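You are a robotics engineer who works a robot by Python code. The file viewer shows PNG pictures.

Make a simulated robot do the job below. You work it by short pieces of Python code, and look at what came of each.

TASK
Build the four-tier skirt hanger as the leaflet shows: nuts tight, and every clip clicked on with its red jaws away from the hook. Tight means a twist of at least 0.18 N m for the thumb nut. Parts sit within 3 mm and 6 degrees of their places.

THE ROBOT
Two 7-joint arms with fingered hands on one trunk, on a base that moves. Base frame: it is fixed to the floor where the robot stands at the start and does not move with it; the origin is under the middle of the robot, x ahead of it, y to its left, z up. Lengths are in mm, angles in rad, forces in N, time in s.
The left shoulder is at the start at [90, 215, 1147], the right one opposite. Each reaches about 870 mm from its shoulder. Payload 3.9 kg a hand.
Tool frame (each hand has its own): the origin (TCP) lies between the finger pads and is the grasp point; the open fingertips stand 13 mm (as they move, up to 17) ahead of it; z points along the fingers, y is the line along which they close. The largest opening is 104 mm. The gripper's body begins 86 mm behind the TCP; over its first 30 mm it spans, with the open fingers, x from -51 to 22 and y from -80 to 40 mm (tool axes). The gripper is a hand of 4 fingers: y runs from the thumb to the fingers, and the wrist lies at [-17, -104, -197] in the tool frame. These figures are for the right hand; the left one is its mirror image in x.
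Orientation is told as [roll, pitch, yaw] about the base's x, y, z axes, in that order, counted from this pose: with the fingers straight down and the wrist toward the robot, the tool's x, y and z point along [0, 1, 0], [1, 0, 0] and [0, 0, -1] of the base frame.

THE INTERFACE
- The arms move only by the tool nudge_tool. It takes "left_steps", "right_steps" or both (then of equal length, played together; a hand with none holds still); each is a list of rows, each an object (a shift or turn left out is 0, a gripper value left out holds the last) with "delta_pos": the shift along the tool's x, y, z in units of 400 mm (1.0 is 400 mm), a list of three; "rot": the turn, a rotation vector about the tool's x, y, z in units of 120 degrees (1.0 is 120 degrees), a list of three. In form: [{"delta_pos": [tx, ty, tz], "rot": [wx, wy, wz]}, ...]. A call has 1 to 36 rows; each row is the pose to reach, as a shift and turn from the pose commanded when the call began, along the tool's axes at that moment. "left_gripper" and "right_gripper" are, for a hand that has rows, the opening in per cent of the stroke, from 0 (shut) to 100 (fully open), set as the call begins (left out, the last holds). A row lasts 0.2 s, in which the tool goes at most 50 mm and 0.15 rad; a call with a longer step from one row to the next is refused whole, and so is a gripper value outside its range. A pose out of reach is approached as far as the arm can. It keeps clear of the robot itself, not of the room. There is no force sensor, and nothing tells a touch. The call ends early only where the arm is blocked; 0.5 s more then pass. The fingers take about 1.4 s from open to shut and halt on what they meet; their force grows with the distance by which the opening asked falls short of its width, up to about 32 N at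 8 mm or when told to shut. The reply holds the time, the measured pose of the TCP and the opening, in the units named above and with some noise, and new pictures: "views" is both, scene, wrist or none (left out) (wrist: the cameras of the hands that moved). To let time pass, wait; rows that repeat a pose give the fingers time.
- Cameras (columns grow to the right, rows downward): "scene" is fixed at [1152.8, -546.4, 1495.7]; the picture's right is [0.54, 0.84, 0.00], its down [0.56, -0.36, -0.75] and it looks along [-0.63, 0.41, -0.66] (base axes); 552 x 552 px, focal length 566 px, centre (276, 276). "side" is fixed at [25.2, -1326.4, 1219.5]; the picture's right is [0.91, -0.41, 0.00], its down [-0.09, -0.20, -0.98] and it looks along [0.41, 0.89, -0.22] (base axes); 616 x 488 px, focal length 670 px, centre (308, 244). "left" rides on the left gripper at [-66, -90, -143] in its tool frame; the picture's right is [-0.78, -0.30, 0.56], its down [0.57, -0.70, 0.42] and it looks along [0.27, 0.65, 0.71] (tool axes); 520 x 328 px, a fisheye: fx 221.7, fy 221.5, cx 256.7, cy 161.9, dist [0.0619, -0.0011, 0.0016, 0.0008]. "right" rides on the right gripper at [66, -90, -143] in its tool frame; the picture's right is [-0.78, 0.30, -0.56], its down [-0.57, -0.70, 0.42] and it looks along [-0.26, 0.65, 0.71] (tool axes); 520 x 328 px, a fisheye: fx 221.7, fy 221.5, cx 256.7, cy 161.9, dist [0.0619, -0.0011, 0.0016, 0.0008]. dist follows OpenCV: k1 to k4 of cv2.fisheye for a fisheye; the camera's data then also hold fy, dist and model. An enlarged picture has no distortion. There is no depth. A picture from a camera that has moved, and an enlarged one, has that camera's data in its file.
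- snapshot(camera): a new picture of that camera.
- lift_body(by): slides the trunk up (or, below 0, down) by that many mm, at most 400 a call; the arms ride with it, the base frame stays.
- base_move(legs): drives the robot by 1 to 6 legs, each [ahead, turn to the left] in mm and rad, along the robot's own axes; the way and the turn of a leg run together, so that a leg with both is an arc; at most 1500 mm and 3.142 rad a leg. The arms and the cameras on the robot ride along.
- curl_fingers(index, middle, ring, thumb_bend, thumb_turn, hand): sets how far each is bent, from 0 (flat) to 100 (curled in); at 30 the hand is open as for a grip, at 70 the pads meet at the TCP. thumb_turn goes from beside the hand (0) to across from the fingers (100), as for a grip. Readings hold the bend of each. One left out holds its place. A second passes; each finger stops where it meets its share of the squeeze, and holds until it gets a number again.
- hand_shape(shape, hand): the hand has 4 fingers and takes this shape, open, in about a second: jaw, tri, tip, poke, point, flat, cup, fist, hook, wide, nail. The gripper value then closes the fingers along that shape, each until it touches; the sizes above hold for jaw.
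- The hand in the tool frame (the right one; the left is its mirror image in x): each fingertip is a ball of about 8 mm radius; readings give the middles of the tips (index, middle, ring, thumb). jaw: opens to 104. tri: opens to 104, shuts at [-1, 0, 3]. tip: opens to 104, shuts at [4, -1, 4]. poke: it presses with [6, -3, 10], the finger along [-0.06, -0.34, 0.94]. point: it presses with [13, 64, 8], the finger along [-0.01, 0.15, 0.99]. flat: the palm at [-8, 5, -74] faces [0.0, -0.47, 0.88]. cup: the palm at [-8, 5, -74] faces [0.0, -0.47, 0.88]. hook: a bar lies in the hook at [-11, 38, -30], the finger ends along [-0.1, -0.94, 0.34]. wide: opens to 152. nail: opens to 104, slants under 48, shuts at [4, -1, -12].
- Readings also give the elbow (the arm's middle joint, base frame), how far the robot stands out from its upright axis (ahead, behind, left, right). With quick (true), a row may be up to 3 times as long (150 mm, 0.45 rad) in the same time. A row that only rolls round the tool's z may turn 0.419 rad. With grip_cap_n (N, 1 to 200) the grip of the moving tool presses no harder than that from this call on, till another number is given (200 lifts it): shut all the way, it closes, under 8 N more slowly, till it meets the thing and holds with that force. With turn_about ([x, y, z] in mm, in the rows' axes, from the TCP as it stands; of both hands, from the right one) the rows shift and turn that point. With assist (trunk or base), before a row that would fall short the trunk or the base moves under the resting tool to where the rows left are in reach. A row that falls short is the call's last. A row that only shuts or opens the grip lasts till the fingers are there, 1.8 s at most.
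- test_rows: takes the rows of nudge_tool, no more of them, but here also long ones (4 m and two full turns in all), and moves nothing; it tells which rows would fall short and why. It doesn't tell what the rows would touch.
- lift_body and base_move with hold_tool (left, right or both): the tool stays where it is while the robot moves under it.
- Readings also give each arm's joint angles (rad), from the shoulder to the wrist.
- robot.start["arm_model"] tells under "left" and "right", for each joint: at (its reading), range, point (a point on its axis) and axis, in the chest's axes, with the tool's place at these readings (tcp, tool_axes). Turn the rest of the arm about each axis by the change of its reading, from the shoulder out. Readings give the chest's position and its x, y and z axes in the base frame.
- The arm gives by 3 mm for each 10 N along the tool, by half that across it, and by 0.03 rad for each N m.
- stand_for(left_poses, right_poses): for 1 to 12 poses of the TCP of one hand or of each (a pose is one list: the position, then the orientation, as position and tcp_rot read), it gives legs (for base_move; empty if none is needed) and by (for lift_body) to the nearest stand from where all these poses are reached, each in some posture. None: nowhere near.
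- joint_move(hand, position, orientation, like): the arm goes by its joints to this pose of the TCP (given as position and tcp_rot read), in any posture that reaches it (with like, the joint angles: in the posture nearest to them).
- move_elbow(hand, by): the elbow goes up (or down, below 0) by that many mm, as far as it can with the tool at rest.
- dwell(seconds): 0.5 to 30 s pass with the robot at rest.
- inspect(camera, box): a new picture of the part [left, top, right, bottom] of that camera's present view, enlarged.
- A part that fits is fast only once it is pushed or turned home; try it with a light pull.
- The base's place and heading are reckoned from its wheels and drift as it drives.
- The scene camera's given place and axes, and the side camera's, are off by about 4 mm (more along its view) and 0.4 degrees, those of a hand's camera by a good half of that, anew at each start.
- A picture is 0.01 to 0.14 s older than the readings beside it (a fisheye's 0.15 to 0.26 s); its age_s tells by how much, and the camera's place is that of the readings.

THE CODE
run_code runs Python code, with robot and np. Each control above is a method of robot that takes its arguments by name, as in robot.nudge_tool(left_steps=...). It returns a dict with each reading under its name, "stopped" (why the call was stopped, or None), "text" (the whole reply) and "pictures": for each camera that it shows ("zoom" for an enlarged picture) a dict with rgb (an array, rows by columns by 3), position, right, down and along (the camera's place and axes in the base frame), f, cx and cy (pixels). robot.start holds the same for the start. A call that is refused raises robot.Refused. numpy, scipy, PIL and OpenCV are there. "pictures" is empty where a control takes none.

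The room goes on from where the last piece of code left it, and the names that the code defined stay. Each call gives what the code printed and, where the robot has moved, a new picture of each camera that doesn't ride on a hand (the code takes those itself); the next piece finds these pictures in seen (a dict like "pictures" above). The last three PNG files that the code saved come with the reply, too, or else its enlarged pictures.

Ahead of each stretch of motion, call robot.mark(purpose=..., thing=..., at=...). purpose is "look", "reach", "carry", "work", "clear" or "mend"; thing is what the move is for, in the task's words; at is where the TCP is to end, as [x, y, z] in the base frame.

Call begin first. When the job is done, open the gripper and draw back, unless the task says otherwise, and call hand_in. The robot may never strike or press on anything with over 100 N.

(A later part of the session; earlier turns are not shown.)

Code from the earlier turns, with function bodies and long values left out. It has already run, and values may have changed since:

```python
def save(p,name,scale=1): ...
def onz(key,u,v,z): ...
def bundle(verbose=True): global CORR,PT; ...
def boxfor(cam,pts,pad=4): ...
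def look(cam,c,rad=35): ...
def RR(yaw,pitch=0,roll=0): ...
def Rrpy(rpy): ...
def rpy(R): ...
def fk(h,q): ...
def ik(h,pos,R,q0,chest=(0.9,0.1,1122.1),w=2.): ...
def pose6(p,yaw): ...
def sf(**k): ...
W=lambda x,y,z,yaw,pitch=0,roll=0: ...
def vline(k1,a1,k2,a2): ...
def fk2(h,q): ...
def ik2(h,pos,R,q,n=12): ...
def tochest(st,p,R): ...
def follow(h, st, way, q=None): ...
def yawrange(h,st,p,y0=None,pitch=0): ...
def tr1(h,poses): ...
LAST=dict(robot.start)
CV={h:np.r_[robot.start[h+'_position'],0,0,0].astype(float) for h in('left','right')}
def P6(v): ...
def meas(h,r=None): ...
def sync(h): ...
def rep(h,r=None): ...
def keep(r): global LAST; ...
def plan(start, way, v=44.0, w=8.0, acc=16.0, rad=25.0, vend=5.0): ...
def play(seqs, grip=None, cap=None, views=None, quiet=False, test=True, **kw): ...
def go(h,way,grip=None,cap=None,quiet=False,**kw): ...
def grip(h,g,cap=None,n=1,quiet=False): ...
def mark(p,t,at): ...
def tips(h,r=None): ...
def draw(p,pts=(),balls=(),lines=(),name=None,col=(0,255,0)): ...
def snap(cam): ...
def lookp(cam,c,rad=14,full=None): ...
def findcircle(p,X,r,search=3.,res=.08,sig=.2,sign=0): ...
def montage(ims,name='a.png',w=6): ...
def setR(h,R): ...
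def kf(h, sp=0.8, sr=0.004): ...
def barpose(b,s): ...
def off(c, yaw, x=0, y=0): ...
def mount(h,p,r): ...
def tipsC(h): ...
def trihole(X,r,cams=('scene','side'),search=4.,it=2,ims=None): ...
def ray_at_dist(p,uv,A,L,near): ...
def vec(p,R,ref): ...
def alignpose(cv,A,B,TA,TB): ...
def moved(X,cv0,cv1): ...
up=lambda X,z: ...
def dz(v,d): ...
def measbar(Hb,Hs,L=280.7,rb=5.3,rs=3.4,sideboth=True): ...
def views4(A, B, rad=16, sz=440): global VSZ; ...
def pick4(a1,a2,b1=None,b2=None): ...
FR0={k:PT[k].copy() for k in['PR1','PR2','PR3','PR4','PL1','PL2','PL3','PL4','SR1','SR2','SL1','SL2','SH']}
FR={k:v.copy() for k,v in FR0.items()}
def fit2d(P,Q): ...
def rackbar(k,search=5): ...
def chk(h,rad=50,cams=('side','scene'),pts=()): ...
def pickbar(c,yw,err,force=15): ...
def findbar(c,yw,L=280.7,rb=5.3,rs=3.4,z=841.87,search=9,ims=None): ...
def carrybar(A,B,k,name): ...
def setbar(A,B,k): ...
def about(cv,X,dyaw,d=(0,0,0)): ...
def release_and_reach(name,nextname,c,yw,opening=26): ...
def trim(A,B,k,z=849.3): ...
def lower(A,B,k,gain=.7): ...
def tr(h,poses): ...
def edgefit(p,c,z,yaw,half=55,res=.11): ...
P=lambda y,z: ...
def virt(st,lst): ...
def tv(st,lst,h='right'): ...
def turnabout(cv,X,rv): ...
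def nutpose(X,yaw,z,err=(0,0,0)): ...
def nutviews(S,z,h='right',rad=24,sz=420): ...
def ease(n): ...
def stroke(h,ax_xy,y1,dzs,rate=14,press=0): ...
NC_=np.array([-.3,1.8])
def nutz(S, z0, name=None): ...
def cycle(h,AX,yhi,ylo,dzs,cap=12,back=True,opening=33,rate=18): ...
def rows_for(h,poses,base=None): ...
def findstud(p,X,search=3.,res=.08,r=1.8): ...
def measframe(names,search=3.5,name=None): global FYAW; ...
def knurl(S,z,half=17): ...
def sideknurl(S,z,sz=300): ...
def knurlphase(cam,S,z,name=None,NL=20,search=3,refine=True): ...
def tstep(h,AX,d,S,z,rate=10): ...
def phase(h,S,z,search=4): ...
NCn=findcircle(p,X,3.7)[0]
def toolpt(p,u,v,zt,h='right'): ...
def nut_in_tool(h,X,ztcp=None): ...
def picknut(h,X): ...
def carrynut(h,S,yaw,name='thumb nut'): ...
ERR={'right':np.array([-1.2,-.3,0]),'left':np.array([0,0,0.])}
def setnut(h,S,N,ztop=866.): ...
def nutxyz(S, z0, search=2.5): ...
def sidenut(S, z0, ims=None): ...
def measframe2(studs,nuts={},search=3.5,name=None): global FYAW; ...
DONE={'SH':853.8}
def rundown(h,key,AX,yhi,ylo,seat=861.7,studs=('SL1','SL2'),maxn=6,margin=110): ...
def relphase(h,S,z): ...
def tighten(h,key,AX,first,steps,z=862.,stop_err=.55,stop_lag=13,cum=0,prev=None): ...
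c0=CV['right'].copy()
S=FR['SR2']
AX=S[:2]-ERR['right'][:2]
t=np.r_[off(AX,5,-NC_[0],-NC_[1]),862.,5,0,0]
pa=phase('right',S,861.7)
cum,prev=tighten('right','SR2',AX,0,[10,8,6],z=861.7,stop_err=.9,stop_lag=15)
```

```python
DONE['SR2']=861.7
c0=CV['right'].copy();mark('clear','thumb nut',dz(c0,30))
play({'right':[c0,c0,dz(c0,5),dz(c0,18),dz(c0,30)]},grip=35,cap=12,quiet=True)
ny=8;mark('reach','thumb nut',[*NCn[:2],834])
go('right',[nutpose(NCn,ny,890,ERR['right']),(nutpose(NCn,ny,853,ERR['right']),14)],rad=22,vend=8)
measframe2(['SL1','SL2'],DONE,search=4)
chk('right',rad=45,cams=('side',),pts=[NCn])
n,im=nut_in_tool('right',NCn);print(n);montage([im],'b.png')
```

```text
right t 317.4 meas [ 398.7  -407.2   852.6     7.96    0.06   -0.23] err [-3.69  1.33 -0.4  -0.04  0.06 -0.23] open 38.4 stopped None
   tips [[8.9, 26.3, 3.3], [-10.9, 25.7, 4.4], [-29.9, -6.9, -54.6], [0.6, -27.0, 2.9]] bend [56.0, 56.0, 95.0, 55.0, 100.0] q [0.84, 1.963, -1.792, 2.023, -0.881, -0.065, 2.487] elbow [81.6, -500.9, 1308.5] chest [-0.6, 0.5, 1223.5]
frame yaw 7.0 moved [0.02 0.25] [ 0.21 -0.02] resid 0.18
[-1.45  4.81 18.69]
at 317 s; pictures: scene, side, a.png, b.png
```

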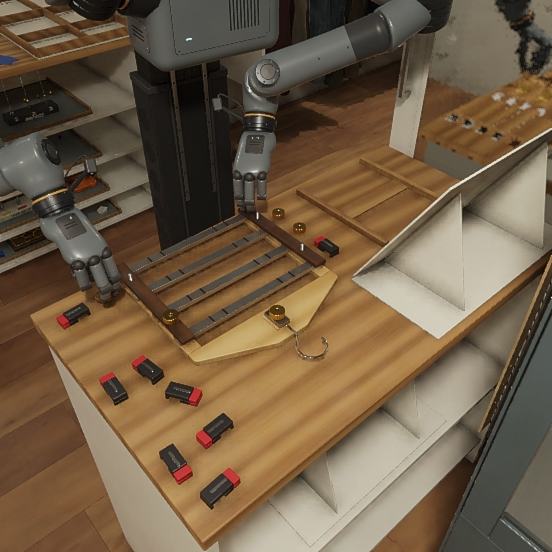

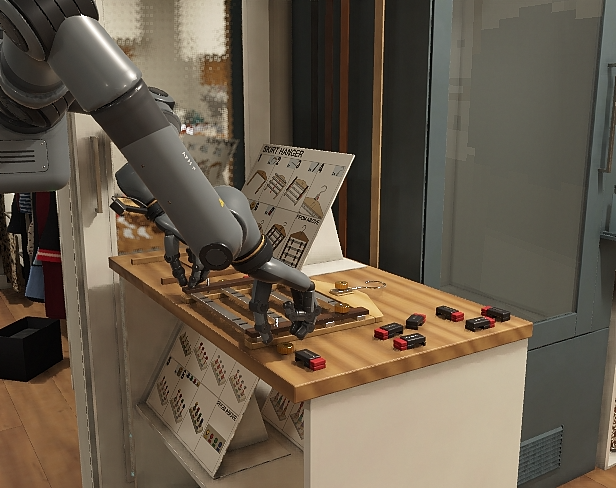

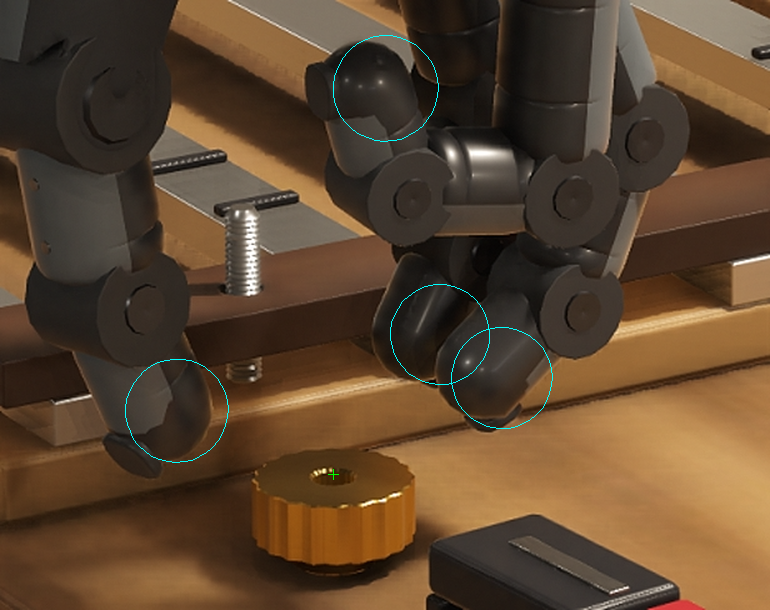

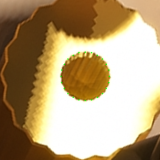

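```python
im=picknut('right',NCn)
S=FR['SR1']
a=[W(*NCn[:2],880,8),W(*S[:2],880,55),W(*S[:2],880,100),W(*S[:2],865,100)]
print(tr1('right',a))
print(tr1('right',a+[W(*S[:2],865,y) for y in(60,20,-20,-60,-85,-40,0,40,80,120,160,175)]))
```

```text
nut in tool [-1.45  4.81 18.69]
right t 319.9 meas [ 401.3  -409.3   834.7     7.96    0.06   -0.23] err [-3.33  0.08  0.19 -0.04  0.06 -0.23] open 19.7 stopped None
   tips [[8.4, 18.1, 4.5], [-10.5, 15.8, 4.4], [-29.9, -6.6, -54.5], [0.2, -19.6, 2.8]] bend [62.0, 64.0, 96.0, 62.0, 100.0] q [0.819, 1.906, -1.768, 1.953, -1.093, -0.058, 2.71] elbow [92.9, -502.7, 1297.5] chest [-0.3, 0.1, 1223.4]
every row is in reach
right: row 6, 12 (row 6: the arm can't take that pose from this posture; short by 0.0 mm and 0.175 rad; another posture of the arm reaches the last pose
at 320 s; pictures: scene, side, 1431_zoom.png
```

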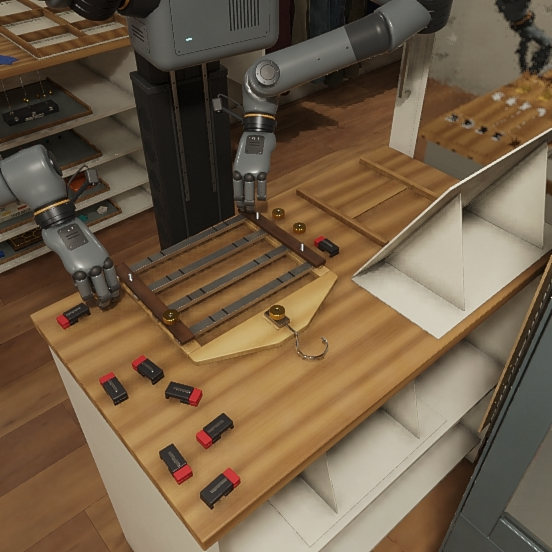

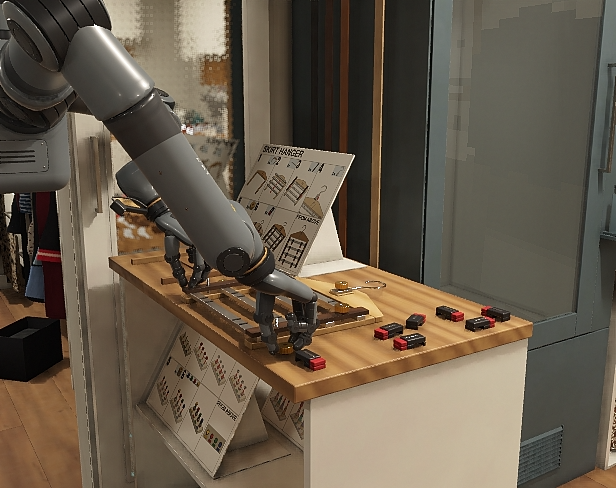

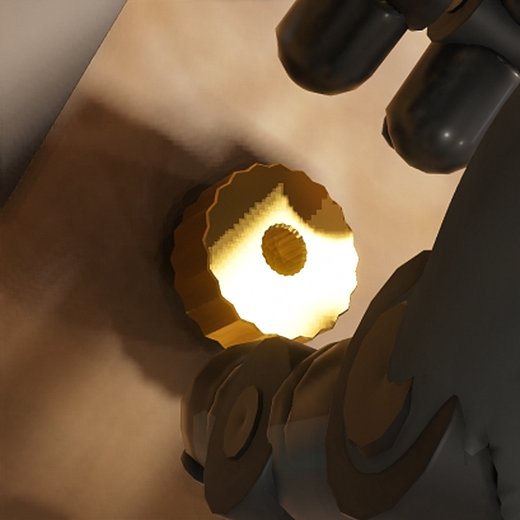

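```python
c0=CV['right'].copy();mark('carry','thumb nut',[*S[:2],866])
go('right',[(dz(c0,14),8),(dz(c0,50),25)],quiet=True)
r=keep(robot.move_elbow(hand='right',by=-200));rep('right')
t=np.r_[off(S,100,-NC_[0],-NC_[1])-ERR['right'][:2],S[2]+17.5,100,0,0]
go('right',[dz(t,9),(t,8)],rad=8)
nutviews(S,S[2]+17)
a=[W(*S[:2],865,100)]
print(tr1('right',a+[W(*S[:2],865,y) for y in(60,20,-20,-60,-85,-40,0,40,80,120,160,175)]))
```

```text
right t 323.4 meas [ 402.1  -409.2   883.      8.08   -0.06   -0.11] err [-2.53  0.18 -1.51  0.08 -0.06 -0.11] open 17.7 stopped None
   tips [[6.7, 17.6, 3.9], [-10.5, 15.8, 4.4], [-30.1, -5.0, -64.2], [-0.1, -18.1, 3.1]] bend [62.0, 64.0, 100.0, 63.0, 100.0] q [1.716, 2.1, -2.468, 1.993, -1.485, 0.199, 3.004] elbow [46.5, -497.2, 1300.3] chest [-0.5, 0.3, 1223.2]
right t 326.8 meas [ 406.4  -357.9   879.4   100.1     0.11   -0.17] err [-3.79  0.18  0.07  0.1   0.11 -0.17] open 18.7 stopped None
   tips [[6.7, 17.6, 3.9], [-11.2, 14.7, 2.3], [-29.6, -5.4, -63.4], [-0.4, -19.0, 3.4]] bend [63.0, 65.0, 100.0, 63.0, 100.0] q [1.306, 1.655, -2.061, 1.651, -0.522, 1.0, 0.953] elbow [170.5, -491.2, 1286.7] chest [0.8, -0.9, 1225.2]
every row is in reach
at 327 s; pictures: scene, side, a.png
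```

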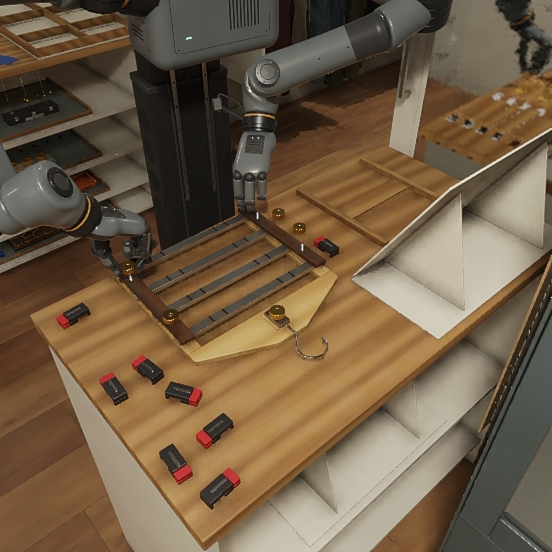

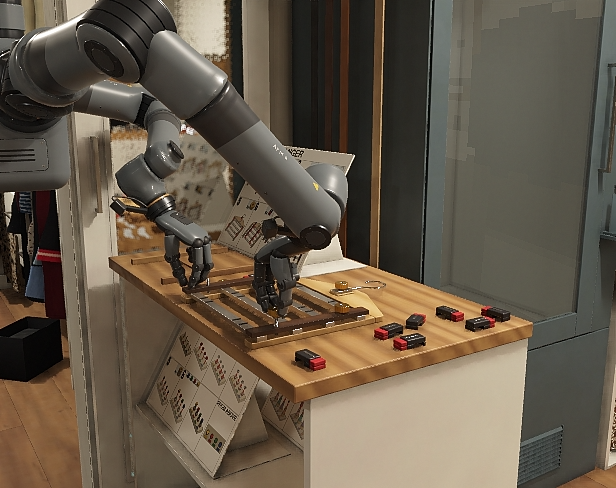

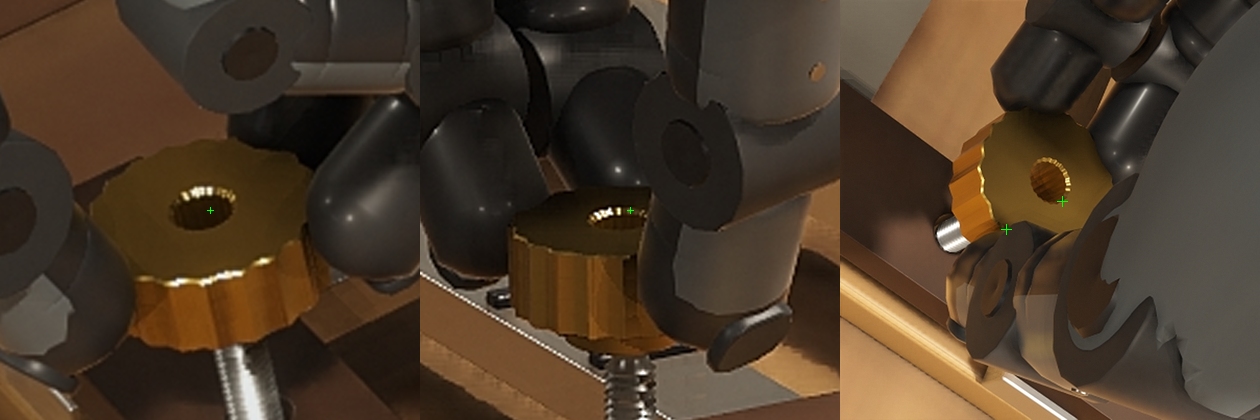

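```python
N=pick4((202,208),(621,217));setnut('right',S,N)
c0=CV['right'].copy();AX=off(c0,c0[3],*NC_)
for y in(-20,-50,-85):print(y,tr1('right',[P6(x) for x in stroke('right',AX,y,0,rate=18)]))
for y in(180,210,240,270):print(y,tr1('right',[P6(x) for x in stroke('right',AX,y,0,rate=22)]))
```

```text
A [ 407.64 -357.05  878.36] [0.04 0.04]
off [-1.33 -0.49 16.52]
right t 328.3 meas [ 408.3  -358.    867.6   100.1     0.17   -0.17] err [-3.08 -0.36  0.62  0.1   0.17 -0.17] open 18.6 stopped None
   tips [[6.7, 17.6, 3.9], [-11.2, 14.7, 2.3], [-29.6, -5.4, -63.4], [0.1, -17.1, 3.0]] bend [63.0, 65.0, 100.0, 63.0, 100.0] q [1.278, 1.625, -2.061, 1.628, -0.501, 0.981, 0.929] elbow [177.4, -493.4, 1282.3] chest [0.5, -0.5, 1225.2]
-20 every row is in reach
-50 every row is in reach
-85 every row is in reach
180 every row is in reach
210 every row is in reach
240 every row is in reach
270 every row is in reach
at 328 s; pictures: scene, side, a.png
```

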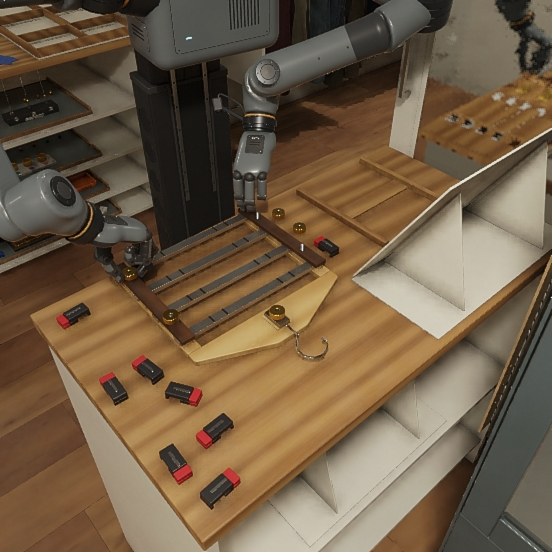

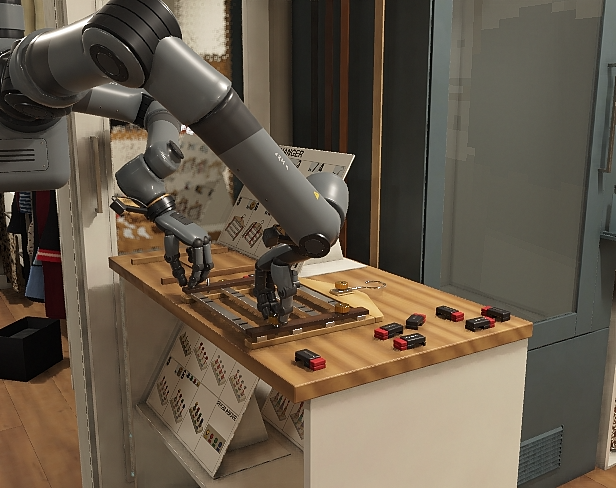

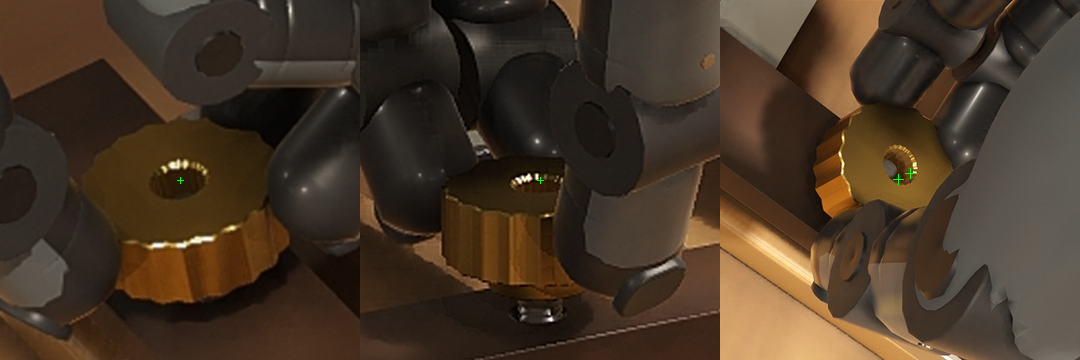

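```python
mark('work','thumb nut',c0)
s=[dz(x,-1.2) for x in stroke('right',AX,18,-.2,rate=16)]
play({'right':[dz(c0,-1.2)]+s})
play({'right':[CV['right']]+stroke('right',AX,268,.5,rate=22)},grip=33)
measframe2(['SL1','SL2'],DONE);print(nutz(FR['SR1'],865.5),sidenut(FR['SR1'],865.5))
nutviews(FR['SR1'],865.5,sz=360)
```

```text
right t 332.5 meas [ 407.9  -356.4   867.4    17.99   -0.34   -0.06] err [-1.66 -0.31  1.82 -0.01 -0.34 -0.06] open 17.7 stopped None
   tips [[6.7, 17.6, 3.9], [-10.3, 14.7, 4.1], [-29.6, -5.4, -63.4], [-0.6, -18.3, 3.4]] bend [63.0, 64.0, 100.0, 63.0, 100.0] q [-0.78, 1.943, -0.112, 2.077, -0.435, -0.084, 2.005] elbow [89.8, -499.9, 1306.0] chest [-0.5, 0.3, 1225.7]
right t 336.7 meas [ 408.9  -354.2   867.7   268.38    0.      0.06] err [-2.83 -0.17  1.62  0.38  0.    0.06] open 34.3 stopped None
   tips [[9.0, 24.7, 3.2], [-10.4, 24.1, 3.3], [-29.7, -7.7, -53.9], [0.1, -26.3, 2.2]] bend [56.0, 57.0, 95.0, 57.0, 100.0] q [0.888, 1.438, -1.278, 2.011, -2.175, 1.665, -0.668] elbow [206.3, -485.7, 1225.2] chest [-0.3, 0.2, 1224.7]
frame yaw 7.26 moved [0.41 1.43] [1.17 0.37] resid 0.18
[(np.float64(865.94), 0.01), (np.float64(865.31), 0.17)] (np.float64(864.9), np.float64(-0.4))
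at 337 s; pictures: scene, side, a.png
```

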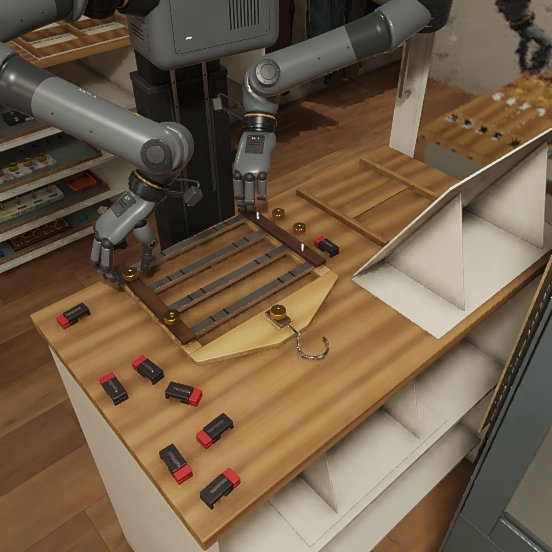

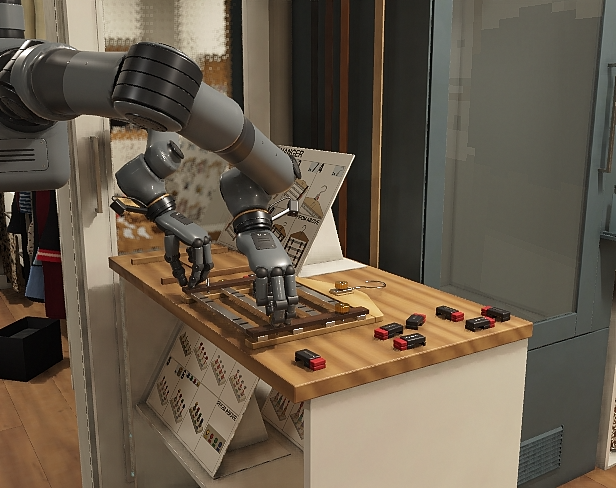

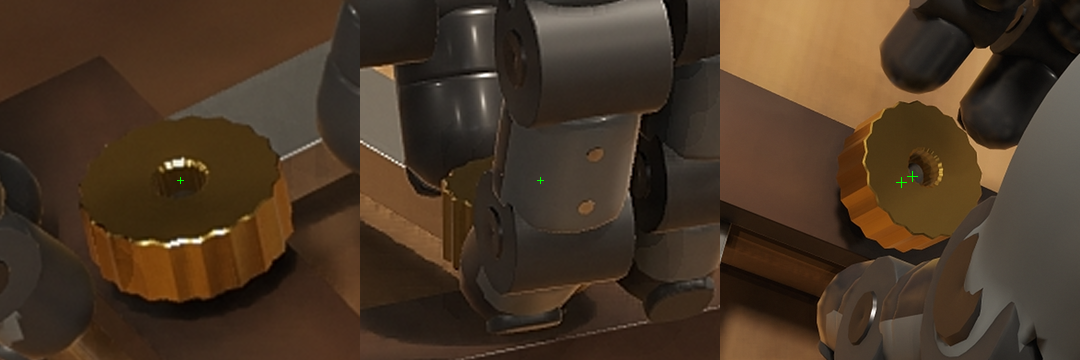

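```python
print('calib SR2',nutz(FR['SR2'],861.7),'SH',nutz(FR['SH'],853.7))
for y in(280,290,300):print(y,tr1('right',[P6(x) for x in stroke('right',AX,y,0,rate=22)]))
total=82
for i in range(3):
    d=CV['right'][3]-32;cycle('right',AX,285,32,-d/360*.95,cap=11);total+=d
    measframe2(['SL1','SL2'],DONE);print('total',total,nutz(FR['SR1'],865.7-total/375))
nutviews(FR['SR1'],863.5,sz=300)
```

```text
calib SR2 [(np.float64(861.5), -0.03), (np.float64(861.14), 0.12)] SH [(np.float64(853.84), 0.14), (np.float64(853.1), 0.15)]
280 every row is in reach
290 every row is in reach
300 every row is in reach
stroke end err [-2.38  0.32 -0.05 -0.32  0.    0.11] open 18.3 elbow [87.9, -505.1, 1298.6] q [-0.199, 1.902, -0.684, 2.079, -0.162, 0.084, 1.504] t 345.8
frame yaw 7.18 moved [-0.1  -0.19] [-0.33  0.12] resid 0.16
total 318.0 [(np.float64(865.28), 0.09), (np.float64(864.65), 0.25)]
stroke end err [-3.08 -1.28  1.61 -0.43  0.11  0.11] open 18.1 elbow [88.5, -501.6, 1301.9] q [-0.117, 1.908, -0.773, 2.093, -0.12, 0.075, 1.463] t 354.9
frame yaw 7.1 moved [-0.24 -0.39] [-0.51 -0.03] resid 0.2
total 571.0 [(np.float64(864.62), 0.01), (np.float64(863.99), 0.17)]
stroke end err [-2.68 -1.08 -0.42 -0.14  0.   -0.11] open 18.5 elbow [88.6, -502.4, 1300.0] q [-0.075, 1.911, -0.817, 2.1, -0.106, 0.072, 1.442] t 364.7
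frame yaw 7.14 moved [0.07 0.26] [0.18 0.1 ] resid 0.15
total 824.0 [(np.float64(864.01), 0.03), (np.float64(863.36), 0.27)]
at 365 s; pictures: scene, side, a.png
```

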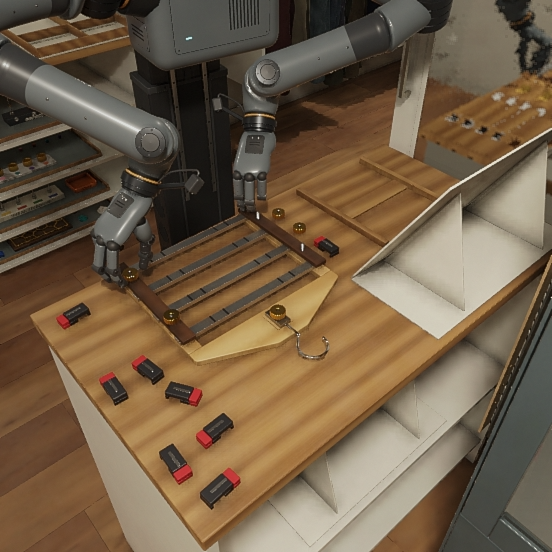

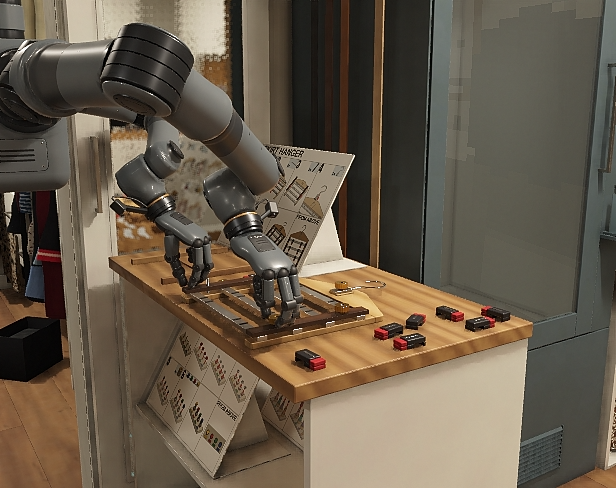

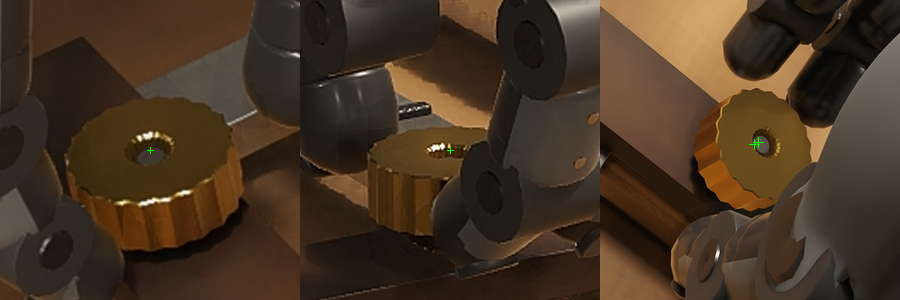

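```python
for lo in(32,32,100):
    d=CV['right'][3]-lo;cycle('right',AX,285,lo,-d/360*.95,cap=11);total+=d
    measframe2(['SL1','SL2'],DONE);zz=nutz(FR['SR1'],865.7-total/390);print('total',total,zz)
    if zz[1][0]<861.6:break
nutviews(FR['SR1'],862,sz=300)
```

```text
stroke end err [-3.68  0.42  0.05 -0.14  0.23 -0.06] open 19.7 elbow [88.9, -500.3, 1297.1] q [-0.04, 1.908, -0.855, 2.098, -0.133, 0.07, 1.463] t 374.0
frame yaw 7.1 moved [-0.1   0.02] [-0.22  0.18] resid 0.21
total 1077.0 [(np.float64(863.25), -0.03), (np.float64(862.54), 0.19)]
stroke end err [-1.18  1.82  0.82 -0.2  -0.17  0.  ] open 17.1 elbow [88.9, -504.3, 1298.3] q [-0.079, 1.894, -0.813, 2.086, -0.164, 0.072, 1.492] t 383.6
frame yaw 7.28 moved [0.42 0.93] [0.97 0.17] resid 0.19
total 1330.0 [(np.float64(862.59), 0.05), (np.float64(861.91), 0.11)]
stroke end err [-2.38  0.84  0.51 -0.02 -0.11  0.29] open 18.0 elbow [141.0, -505.8, 1210.6] q [0.398, 1.541, -0.951, 1.548, -0.85, 1.168, 1.154] t 391.3
frame yaw 7.3 moved [0.06 0.09] [0.12 0.  ] resid 0.17
total 1515.0 [(np.float64(861.68), -0.17), (np.float64(861.48), 0.21)]
at 391 s; pictures: scene, side, a.png
```

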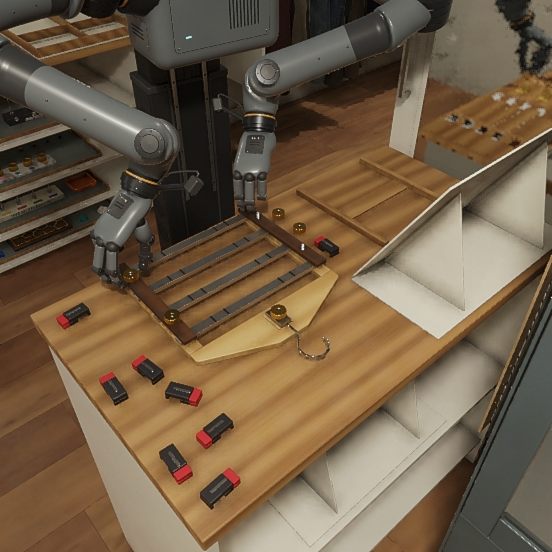

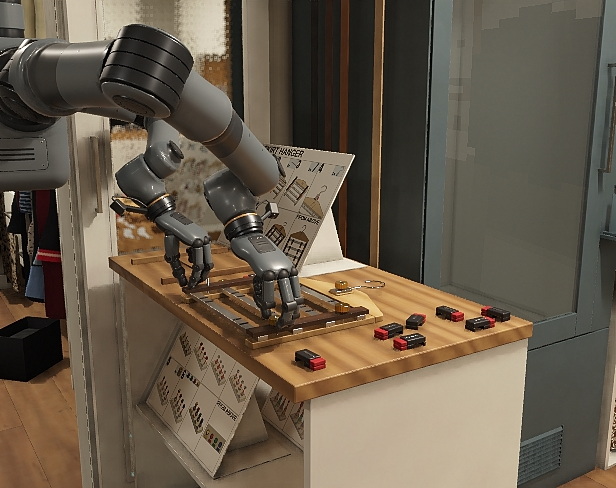

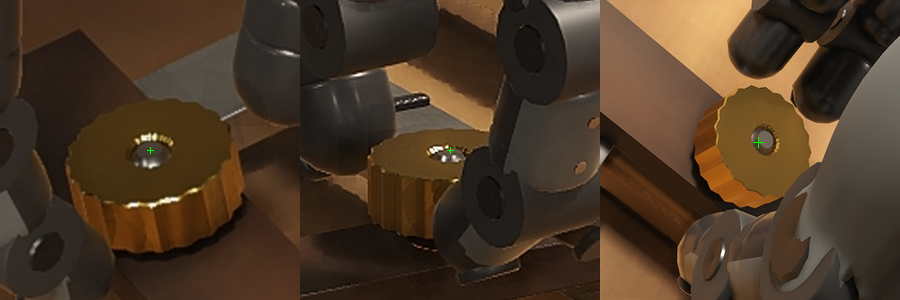

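```python
print(CV['right'],meas('right')-CV['right'])
grip('right',0,cap=200,quiet=True)
cum,prev=tighten('right','SR1',AX,0,[25,22,20,18,18,15,15,15,15,15],z=861.8,stop_err=.75,stop_lag=9)
measframe2(['SL1','SL2'],DONE,search=5,name='b.png')
nutviews(FR['SR1'],862,sz=300)
```

```text
[ 411.19 -354.    862.29  285.      0.      0.  ] [-3.69 -1.1   0.51  0.4   0.    0.11]
yaw 285 rel 16.2 err [-3.19 -1.2   0.01  0.11 -0.11  0.23] thumb [-0.4, -16.4, 2.7]
yaw 260 amp 0.19 lag -2.7 cum -2.7 err [-2.07  0.2  -1.36 -0.04 -0.29  0.4 ] open 15.3 tips [[7.4, 16.3, 3.9], [-10.9, 16.8, 3.3], [-2.8, -15.7, 2.2]]
yaw 238 amp 0.23 lag -0.1 cum -2.9 err [-2.47  0.05 -1.33  0.48 -0.46  0.23] open 15.2 tips [[7.4, 16.3, 3.9], [-10.9, 16.8, 3.3], [-2.8, -15.7, 2.2]]
yaw 218 amp 0.11 lag 0.7 cum -2.2 err [-3.17 -0.25 -0.7   0.42  0.06  0.34] open 15.3 tips [[7.4, 16.3, 3.9], [-10.9, 16.8, 3.3], [-2.8, -15.7, 2.2]]
yaw 200 amp 0.11 lag 9.1 cum 6.9 err [-2.26 -2.32 -0.28  0.55  0.11  0.4 ] open 16.3 tips [[7.7, 14.4, 2.4], [-10.9, 16.8, 3.3], [10.1, -13.3, 0.5]]
yaw 182 amp 0.47 lag 9.0 cum 15.9 err [-5.17  1.95  1.65  0.1  -0.17  0.17] open 7.3 tips [[8.2, 9.8, 3.5], [-10.8, -0.2, -1.6], [9.3, 4.7, -4.0]]
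frame fit failed [0.36 1.43 1.25]
at 403 s; pictures: scene, side, b.png, a.png
```

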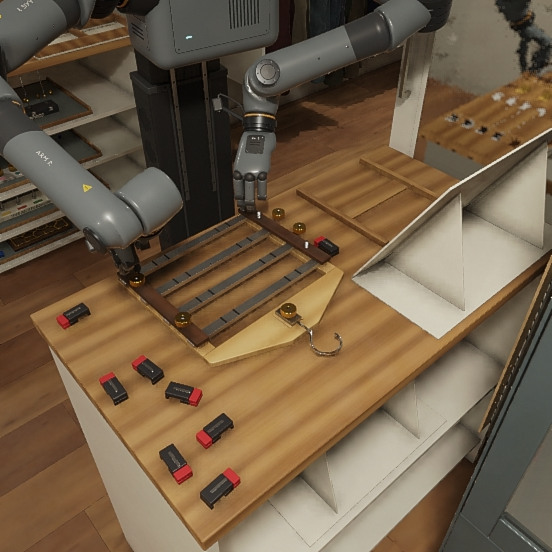

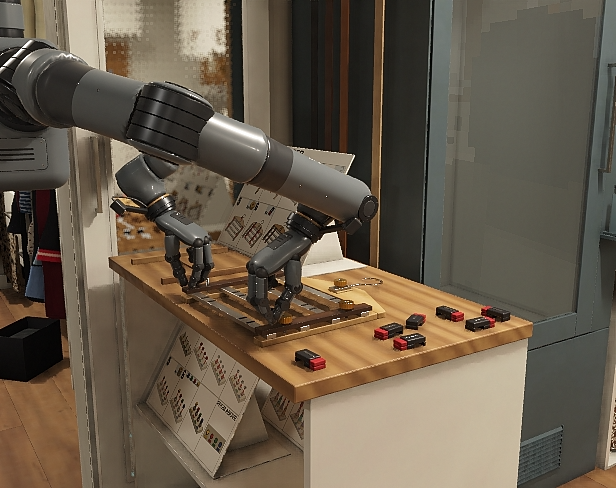

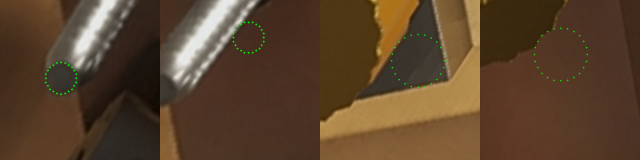

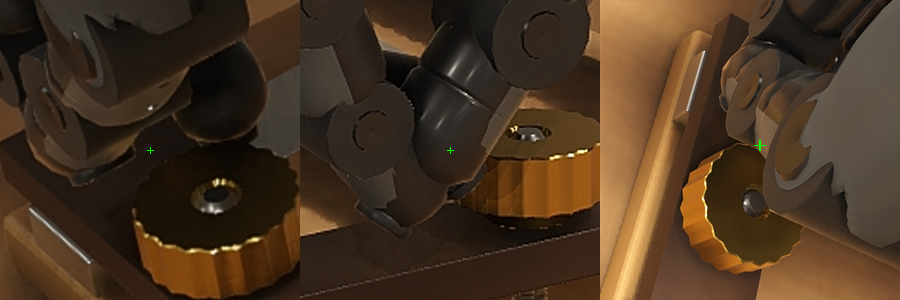

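```python
def reframe(guess):
    # guess: {name:(u,v,z)} in the scene picture
    R,t,th=fit2d([FR0[k] for k in guess],[onz('P0',*g) for g in guess.values()])
    for k in FR0: FR[k]=np.r_[R@FR0[k][:2]+t,FR0[k][2]]
reframe({'SH':(288,309,853.7),'SR2':(182.5,318,861.7),'SL2':(306.5,244,861.8),'SL1':(259,212.5,861.8)})
measframe2(['SL1','SL2'],DONE,search=5,name='b.png');measframe2(['SL1','SL2'],DONE,search=2)
print({k:(FR[k]-FR0[k])[:2] for k in('SH','PR1','PL1','PR4','PL4')})
ims=[];print(nutz(FR['SR1'],861.7),nutz(FR['SR2'],861.7),sidenut(FR['SR2'],861.7,ims),sidenut(FR['SR1'],861.7,ims));montage(ims,'c.png')
p,R=P6(CV['right']);print('nut in tool',R.T@(up(FR['SR1'],861.7)-p))
save(look('scene',[480,-200,840],190),'a.png',1.6)
```

```text
frame yaw 10.51 moved [-2.83  3.83] [-1.2   1.81] resid 0.15
frame yaw 10.54 moved [0.08 0.02] [ 0.16 -0.08] resid 0.16
{'SH': array([ 0.31, 10.39]), 'PR1': array([4.74, 4.81]), 'PL1': array([-2.  ,  3.64]), 'PR4': array([3.93, 9.48]), 'PL4': array([-2.81,  8.32])}
[(np.float64(861.71), 0.13), (np.float64(861.27), 0.26)] [(np.float64(861.42), -0.06), (np.float64(860.98), 0.06)] (np.float64(861.45), np.float64(0.0)) (np.float64(861.45), np.float64(0.0))
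nut in tool [ -4.53 -13.17   0.45]
at 414 s; pictures: b.png, c.png, a.png
```

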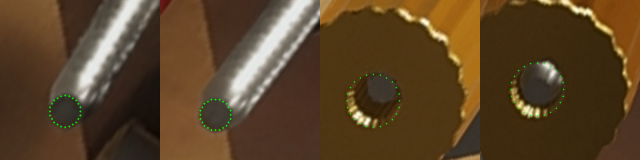

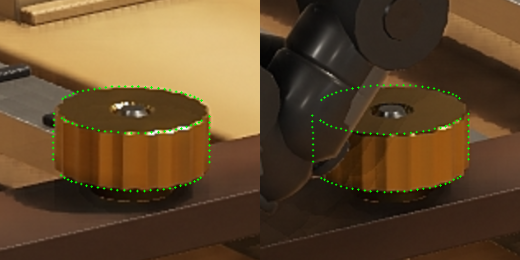

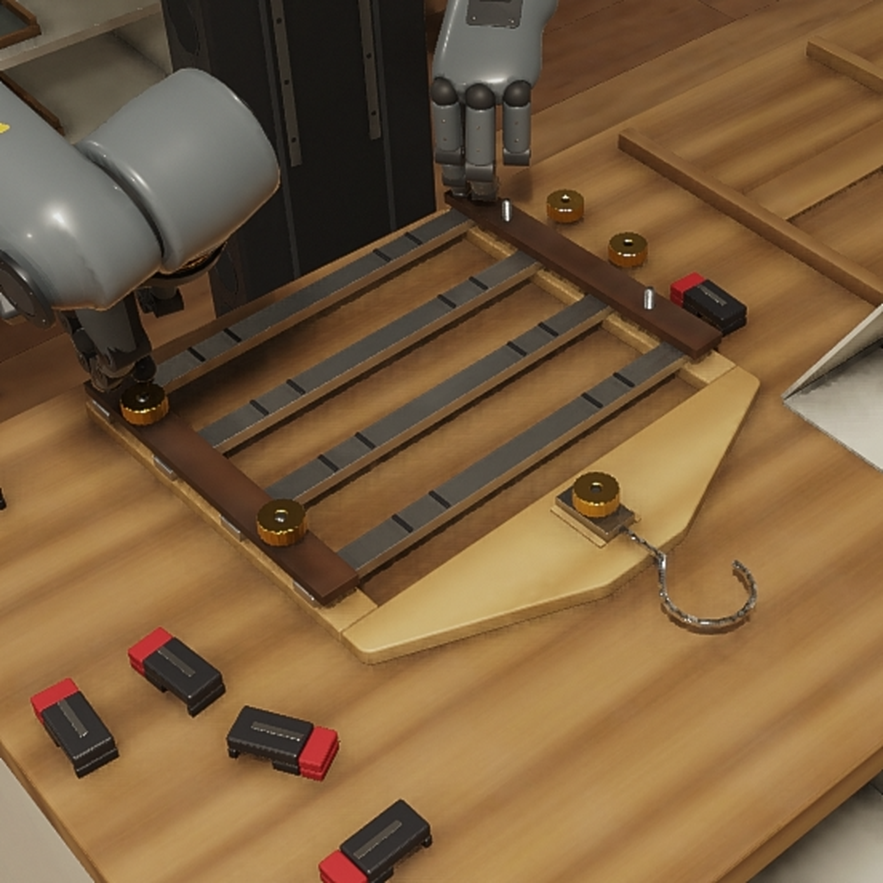

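```python
c0=CV['right'].copy();S=FR['SR1'];mark('mend','thumb nut',up(S,862))
go('right',[(dz(c0,17),7)],vend=4,quiet=True)
AX=S[:2]-np.array([-1.5,-.3])
t=np.r_[off(AX,200,-NC_[0],-NC_[1]),862.3,200,0,0]
go('right',[(dz(t,17),6),(dz(t,10),5)],grip=34,cap=12,rad=3,quiet=True)
measframe2(['SL1','SL2'],DONE,search=3);S=FR['SR1']
n,im=nut_in_tool('right',up(S,861.6));print(n);montage([im],'b.png');rep('right')
```

```text
frame yaw 10.58 moved [0.18 0.02] [ 0.3  -0.13] resid 0.17
[ 3.18  1.78 10.9 ]
right t 419.5 meas [ 426.7  -350.4   872.7   200.14    0.23    0.23] err [-2.77  0.04  0.4   0.14  0.23  0.23] open 34.3 stopped None
   tips [[9.2, 24.8, 4.1], [-11.5, 25.1, 3.7], [-30.3, -7.7, -53.7], [0.3, -28.1, 2.6]] bend [56.0, 57.0, 95.0, 58.0, 100.0] q [0.857, 1.232, -1.155, 1.487, -1.637, 1.866, 0.082] elbow [239.9, -462.1, 1183.0] chest [-2.0, 0.1, 1226.9]
at 420 s; pictures: scene, side, b.png
```

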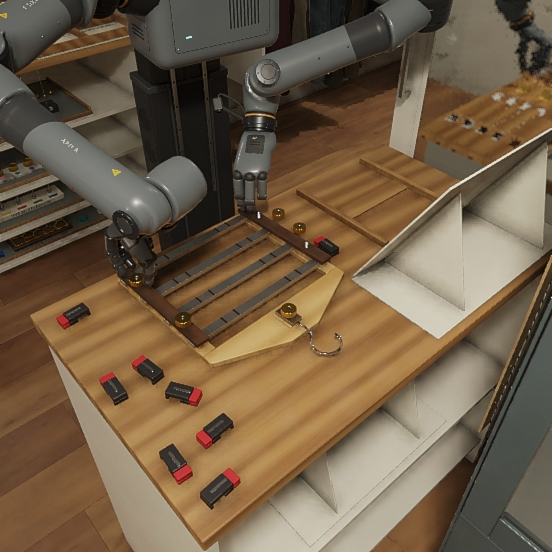

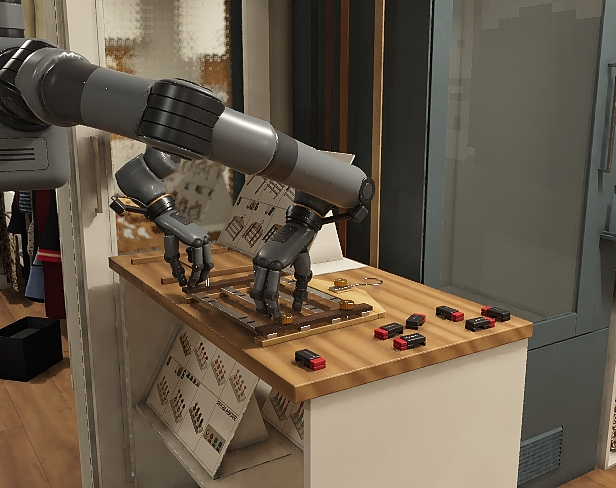

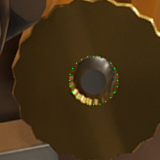

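```python
c0=CV['right'].copy();t=c0.copy();t[:2]=off(c0,c0[3],2.5,-.9);t[2]-=10.6
go('right',[(dz(t,7),3),(t,5)],rad=1,vend=3,quiet=True);AX=off(t,t[3],*NC_)
mark('work','thumb nut',t)
grip('right',0,cap=26,quiet=True)
def snug(h,key,AX,steps,z=861.6,stop_lag=15.5,cum=0):
    S=FR[key];p0,a=phase(h,S,z);print('start phase',p0,a,'err',meas(h)-CV[h]);tot=0
    for d in steps:
        play({h:stroke(h,AX,CV[h][3]-d,0,rate=9)},quiet=True)
        p1,a=phase(h,S,z);tn=(p0-p1-d/2+9)%18-9+d/2;p0=p1;cum+=d-tn;tot+=tn;e=meas(h)-CV[h]
        print('yaw',round(CV[h][3]),'amp',a,'nut',round(tn,1),'lag',round(cum,1),'err',e,'open',LAST[h+'_opening'],'tips',[LAST[h+'_fingertips'][i] for i in(0,1,3)])
        if cum>stop_lag:break
    return cum
cum=snug('right','SR1',AX,[9,8,6,6,6])
nutviews(FR['SR1'],862,sz=300)
```

```text
start phase 9.6 0.29 err [-3.27  1.08 -0.1   0.14  0.23  0.23]
yaw 191 amp 0.21 nut 0.6 lag 8.4 err [-3.2  -0.34 -0.5   0.38  0.06  0.46] open 17.0 tips [[8.3, 16.1, 3.1], [-10.6, 18.4, 3.7], [-2.8, -15.6, 1.6]]
yaw 183 amp 0.25 nut -0.4 lag 16.8 err [-3.59 -0.58 -0.5   0.53 -0.06  0.29] open 17.0 tips [[7.9, 14.6, 3.0], [-10.6, 18.4, 3.7], [-2.4, -16.4, 2.2]]
at 424 s; pictures: scene, side, a.png
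```

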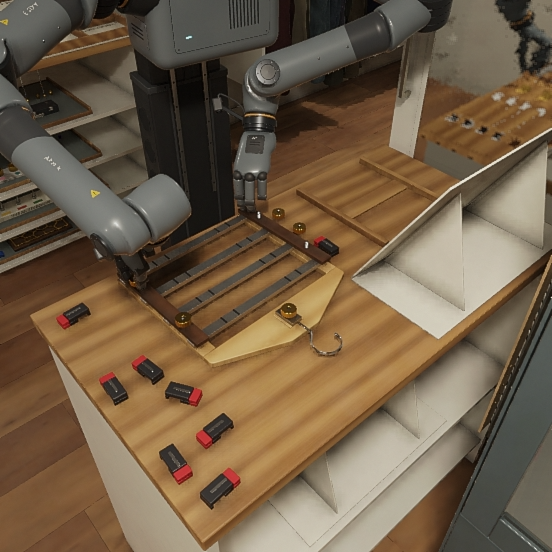

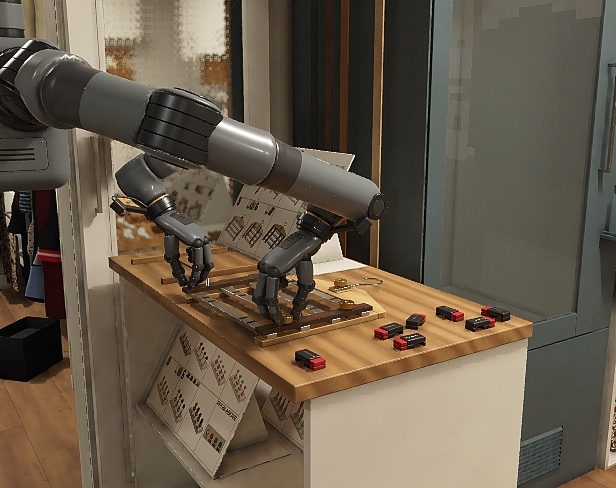

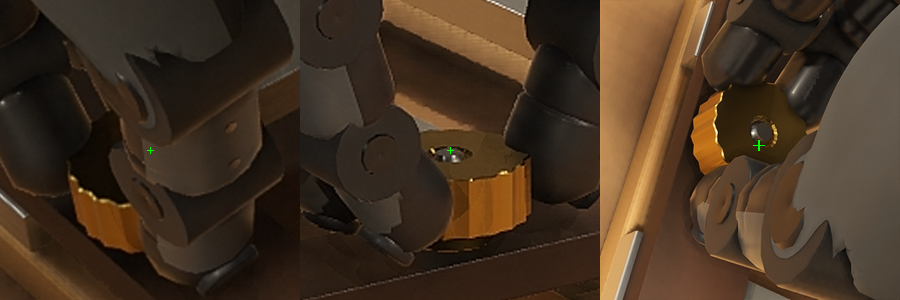

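```python
DONE['SR1']=861.6
NA=findcircle(lookp('scene',PT['NA'],22),PT['NA'],3.7)[0];NB=findcircle(lookp('scene',PT['NB'],22),PT['NB'],3.7)[0];print(NA,NB)
def nutposeh(h,X,yaw,z): 
    n=NC_*([1,1] if h=='right' else[-1,1]);return np.r_[np.r_[off(X,yaw,-n[0],-n[1]),z]-ERR[h],yaw,0,0]
mark('reach','thumb nut',[*NA[:2],834])
c0=CV['left'].copy()
play({'right':stroke('right',AX,CV['right'][3]+15,0,rate=9),'left':[dz(c0,3),dz(c0,9),dz(c0,18)]},quiet=True)
go('left',[dz(c0,27),nutposeh('left',NA,0,880),(nutposeh('left',NA,0,853),12)],grip=35,cap=12,rad=12,vend=6)
measframe2(['SL1','SL2'],{'SH':853.7,'SR2':861.5},search=3)
chk('left',rad=45,cams=('side',),pts=[NA])
n,im=nut_in_tool('left',NA);print(n)
p=lookp('left',NA,35);p['scale']=1.;draw(p,pts=[NA],balls=tips('left'),name='b.png');
```

```text
[362.84 -21.58 834.07] [427.12 -14.5  834.09]
left t 427.6 meas [358.1  -23.1  853.1   -0.29  -0.17  -0.23] err [-2.94 -1.22  0.1  -0.29 -0.17 -0.23] open 35.6 stopped None
   tips [[-8.9, 25.5, 3.6], [11.2, 25.8, 4.5], [30.1, -7.1, -53.4], [0.2, -27.0, 3.0]] bend [56.0, 56.0, 95.0, 57.0, 100.0] q [1.157, 0.614, -1.524, 2.145, -2.644, 1.576, -1.302] elbow [349.1, 308.8, 1150.9] chest [1.1, -1.1, 1228.4]
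frame yaw 10.59 moved [0.11 0.44] [0.16 0.38] resid 0.15
[ 0.97  6.18 18.98]
at 428 s; pictures: scene, side, a.png, b.png
```

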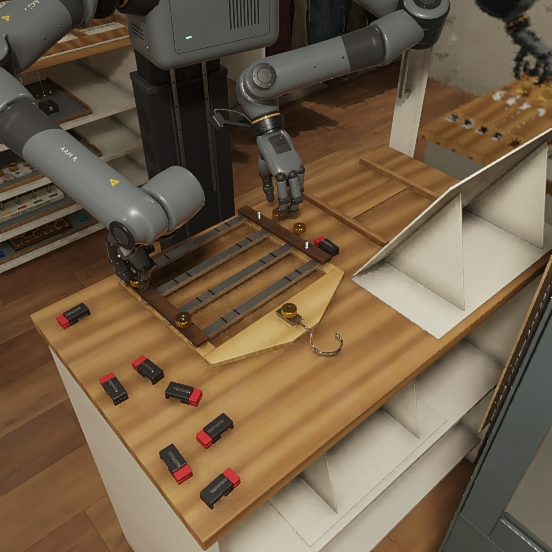

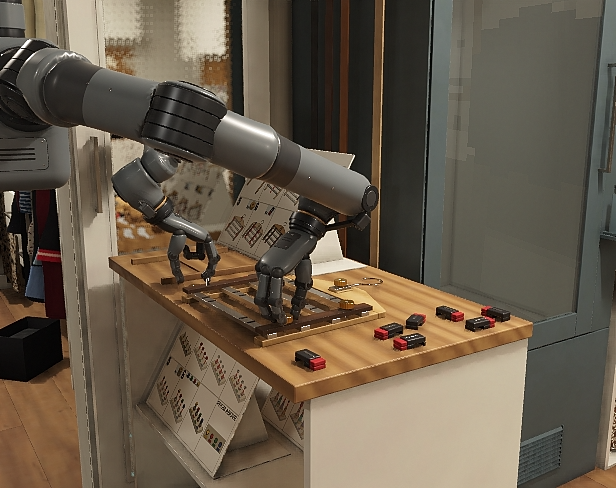

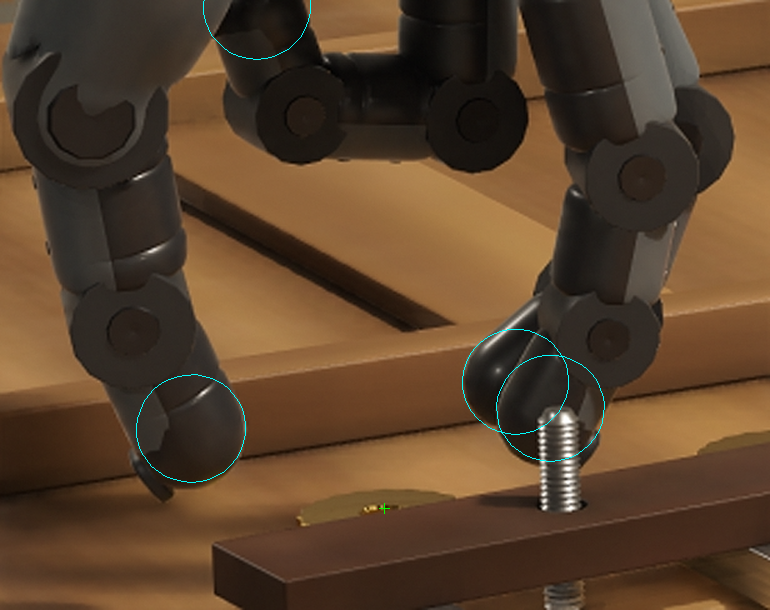

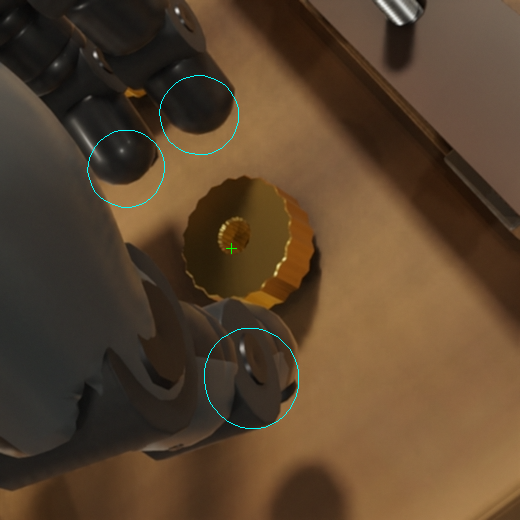

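```python
save(snap('scene'),'a.png',1.8); save(snap('side'),'b.png',1.6)
NA=np.array([362.8,-21.6,834.1])
n,im=nut_in_tool('left',NA);print(n)
p=lookp('left',NA,40);p['scale']=1.5;draw(p,pts=[NA],name='c.png')
for S in ('SL1','SL2'):
    for sgn in(-1,1):
        ok=0
        for y in range(20,241,20):
            way=[W(361,-22,880,0),W(*FR[S][:2],870,0)]+[W(*FR[S][:2],864,sgn*k) for k in range(20,y+1,20)]
            t=tr1('left',way)
            if not t.startswith('every'):print(S,sgn*y,t);break
```

```text
[ 0.96  6.14 18.95]
SL1 -160 left: row 10 (row 10: the arm would meet the robot's body; short by 0.0 mm and 0.105 rad; another posture of the arm reaches the last pose
SL2 -180 left: row 11 (row 11: joint 3, 5 at its end ; short by 1.0 mm and 0.279 rad; another posture of the arm reaches the last pose
at 428 s; pictures: scene, side, a.png, b.png, c.png
```

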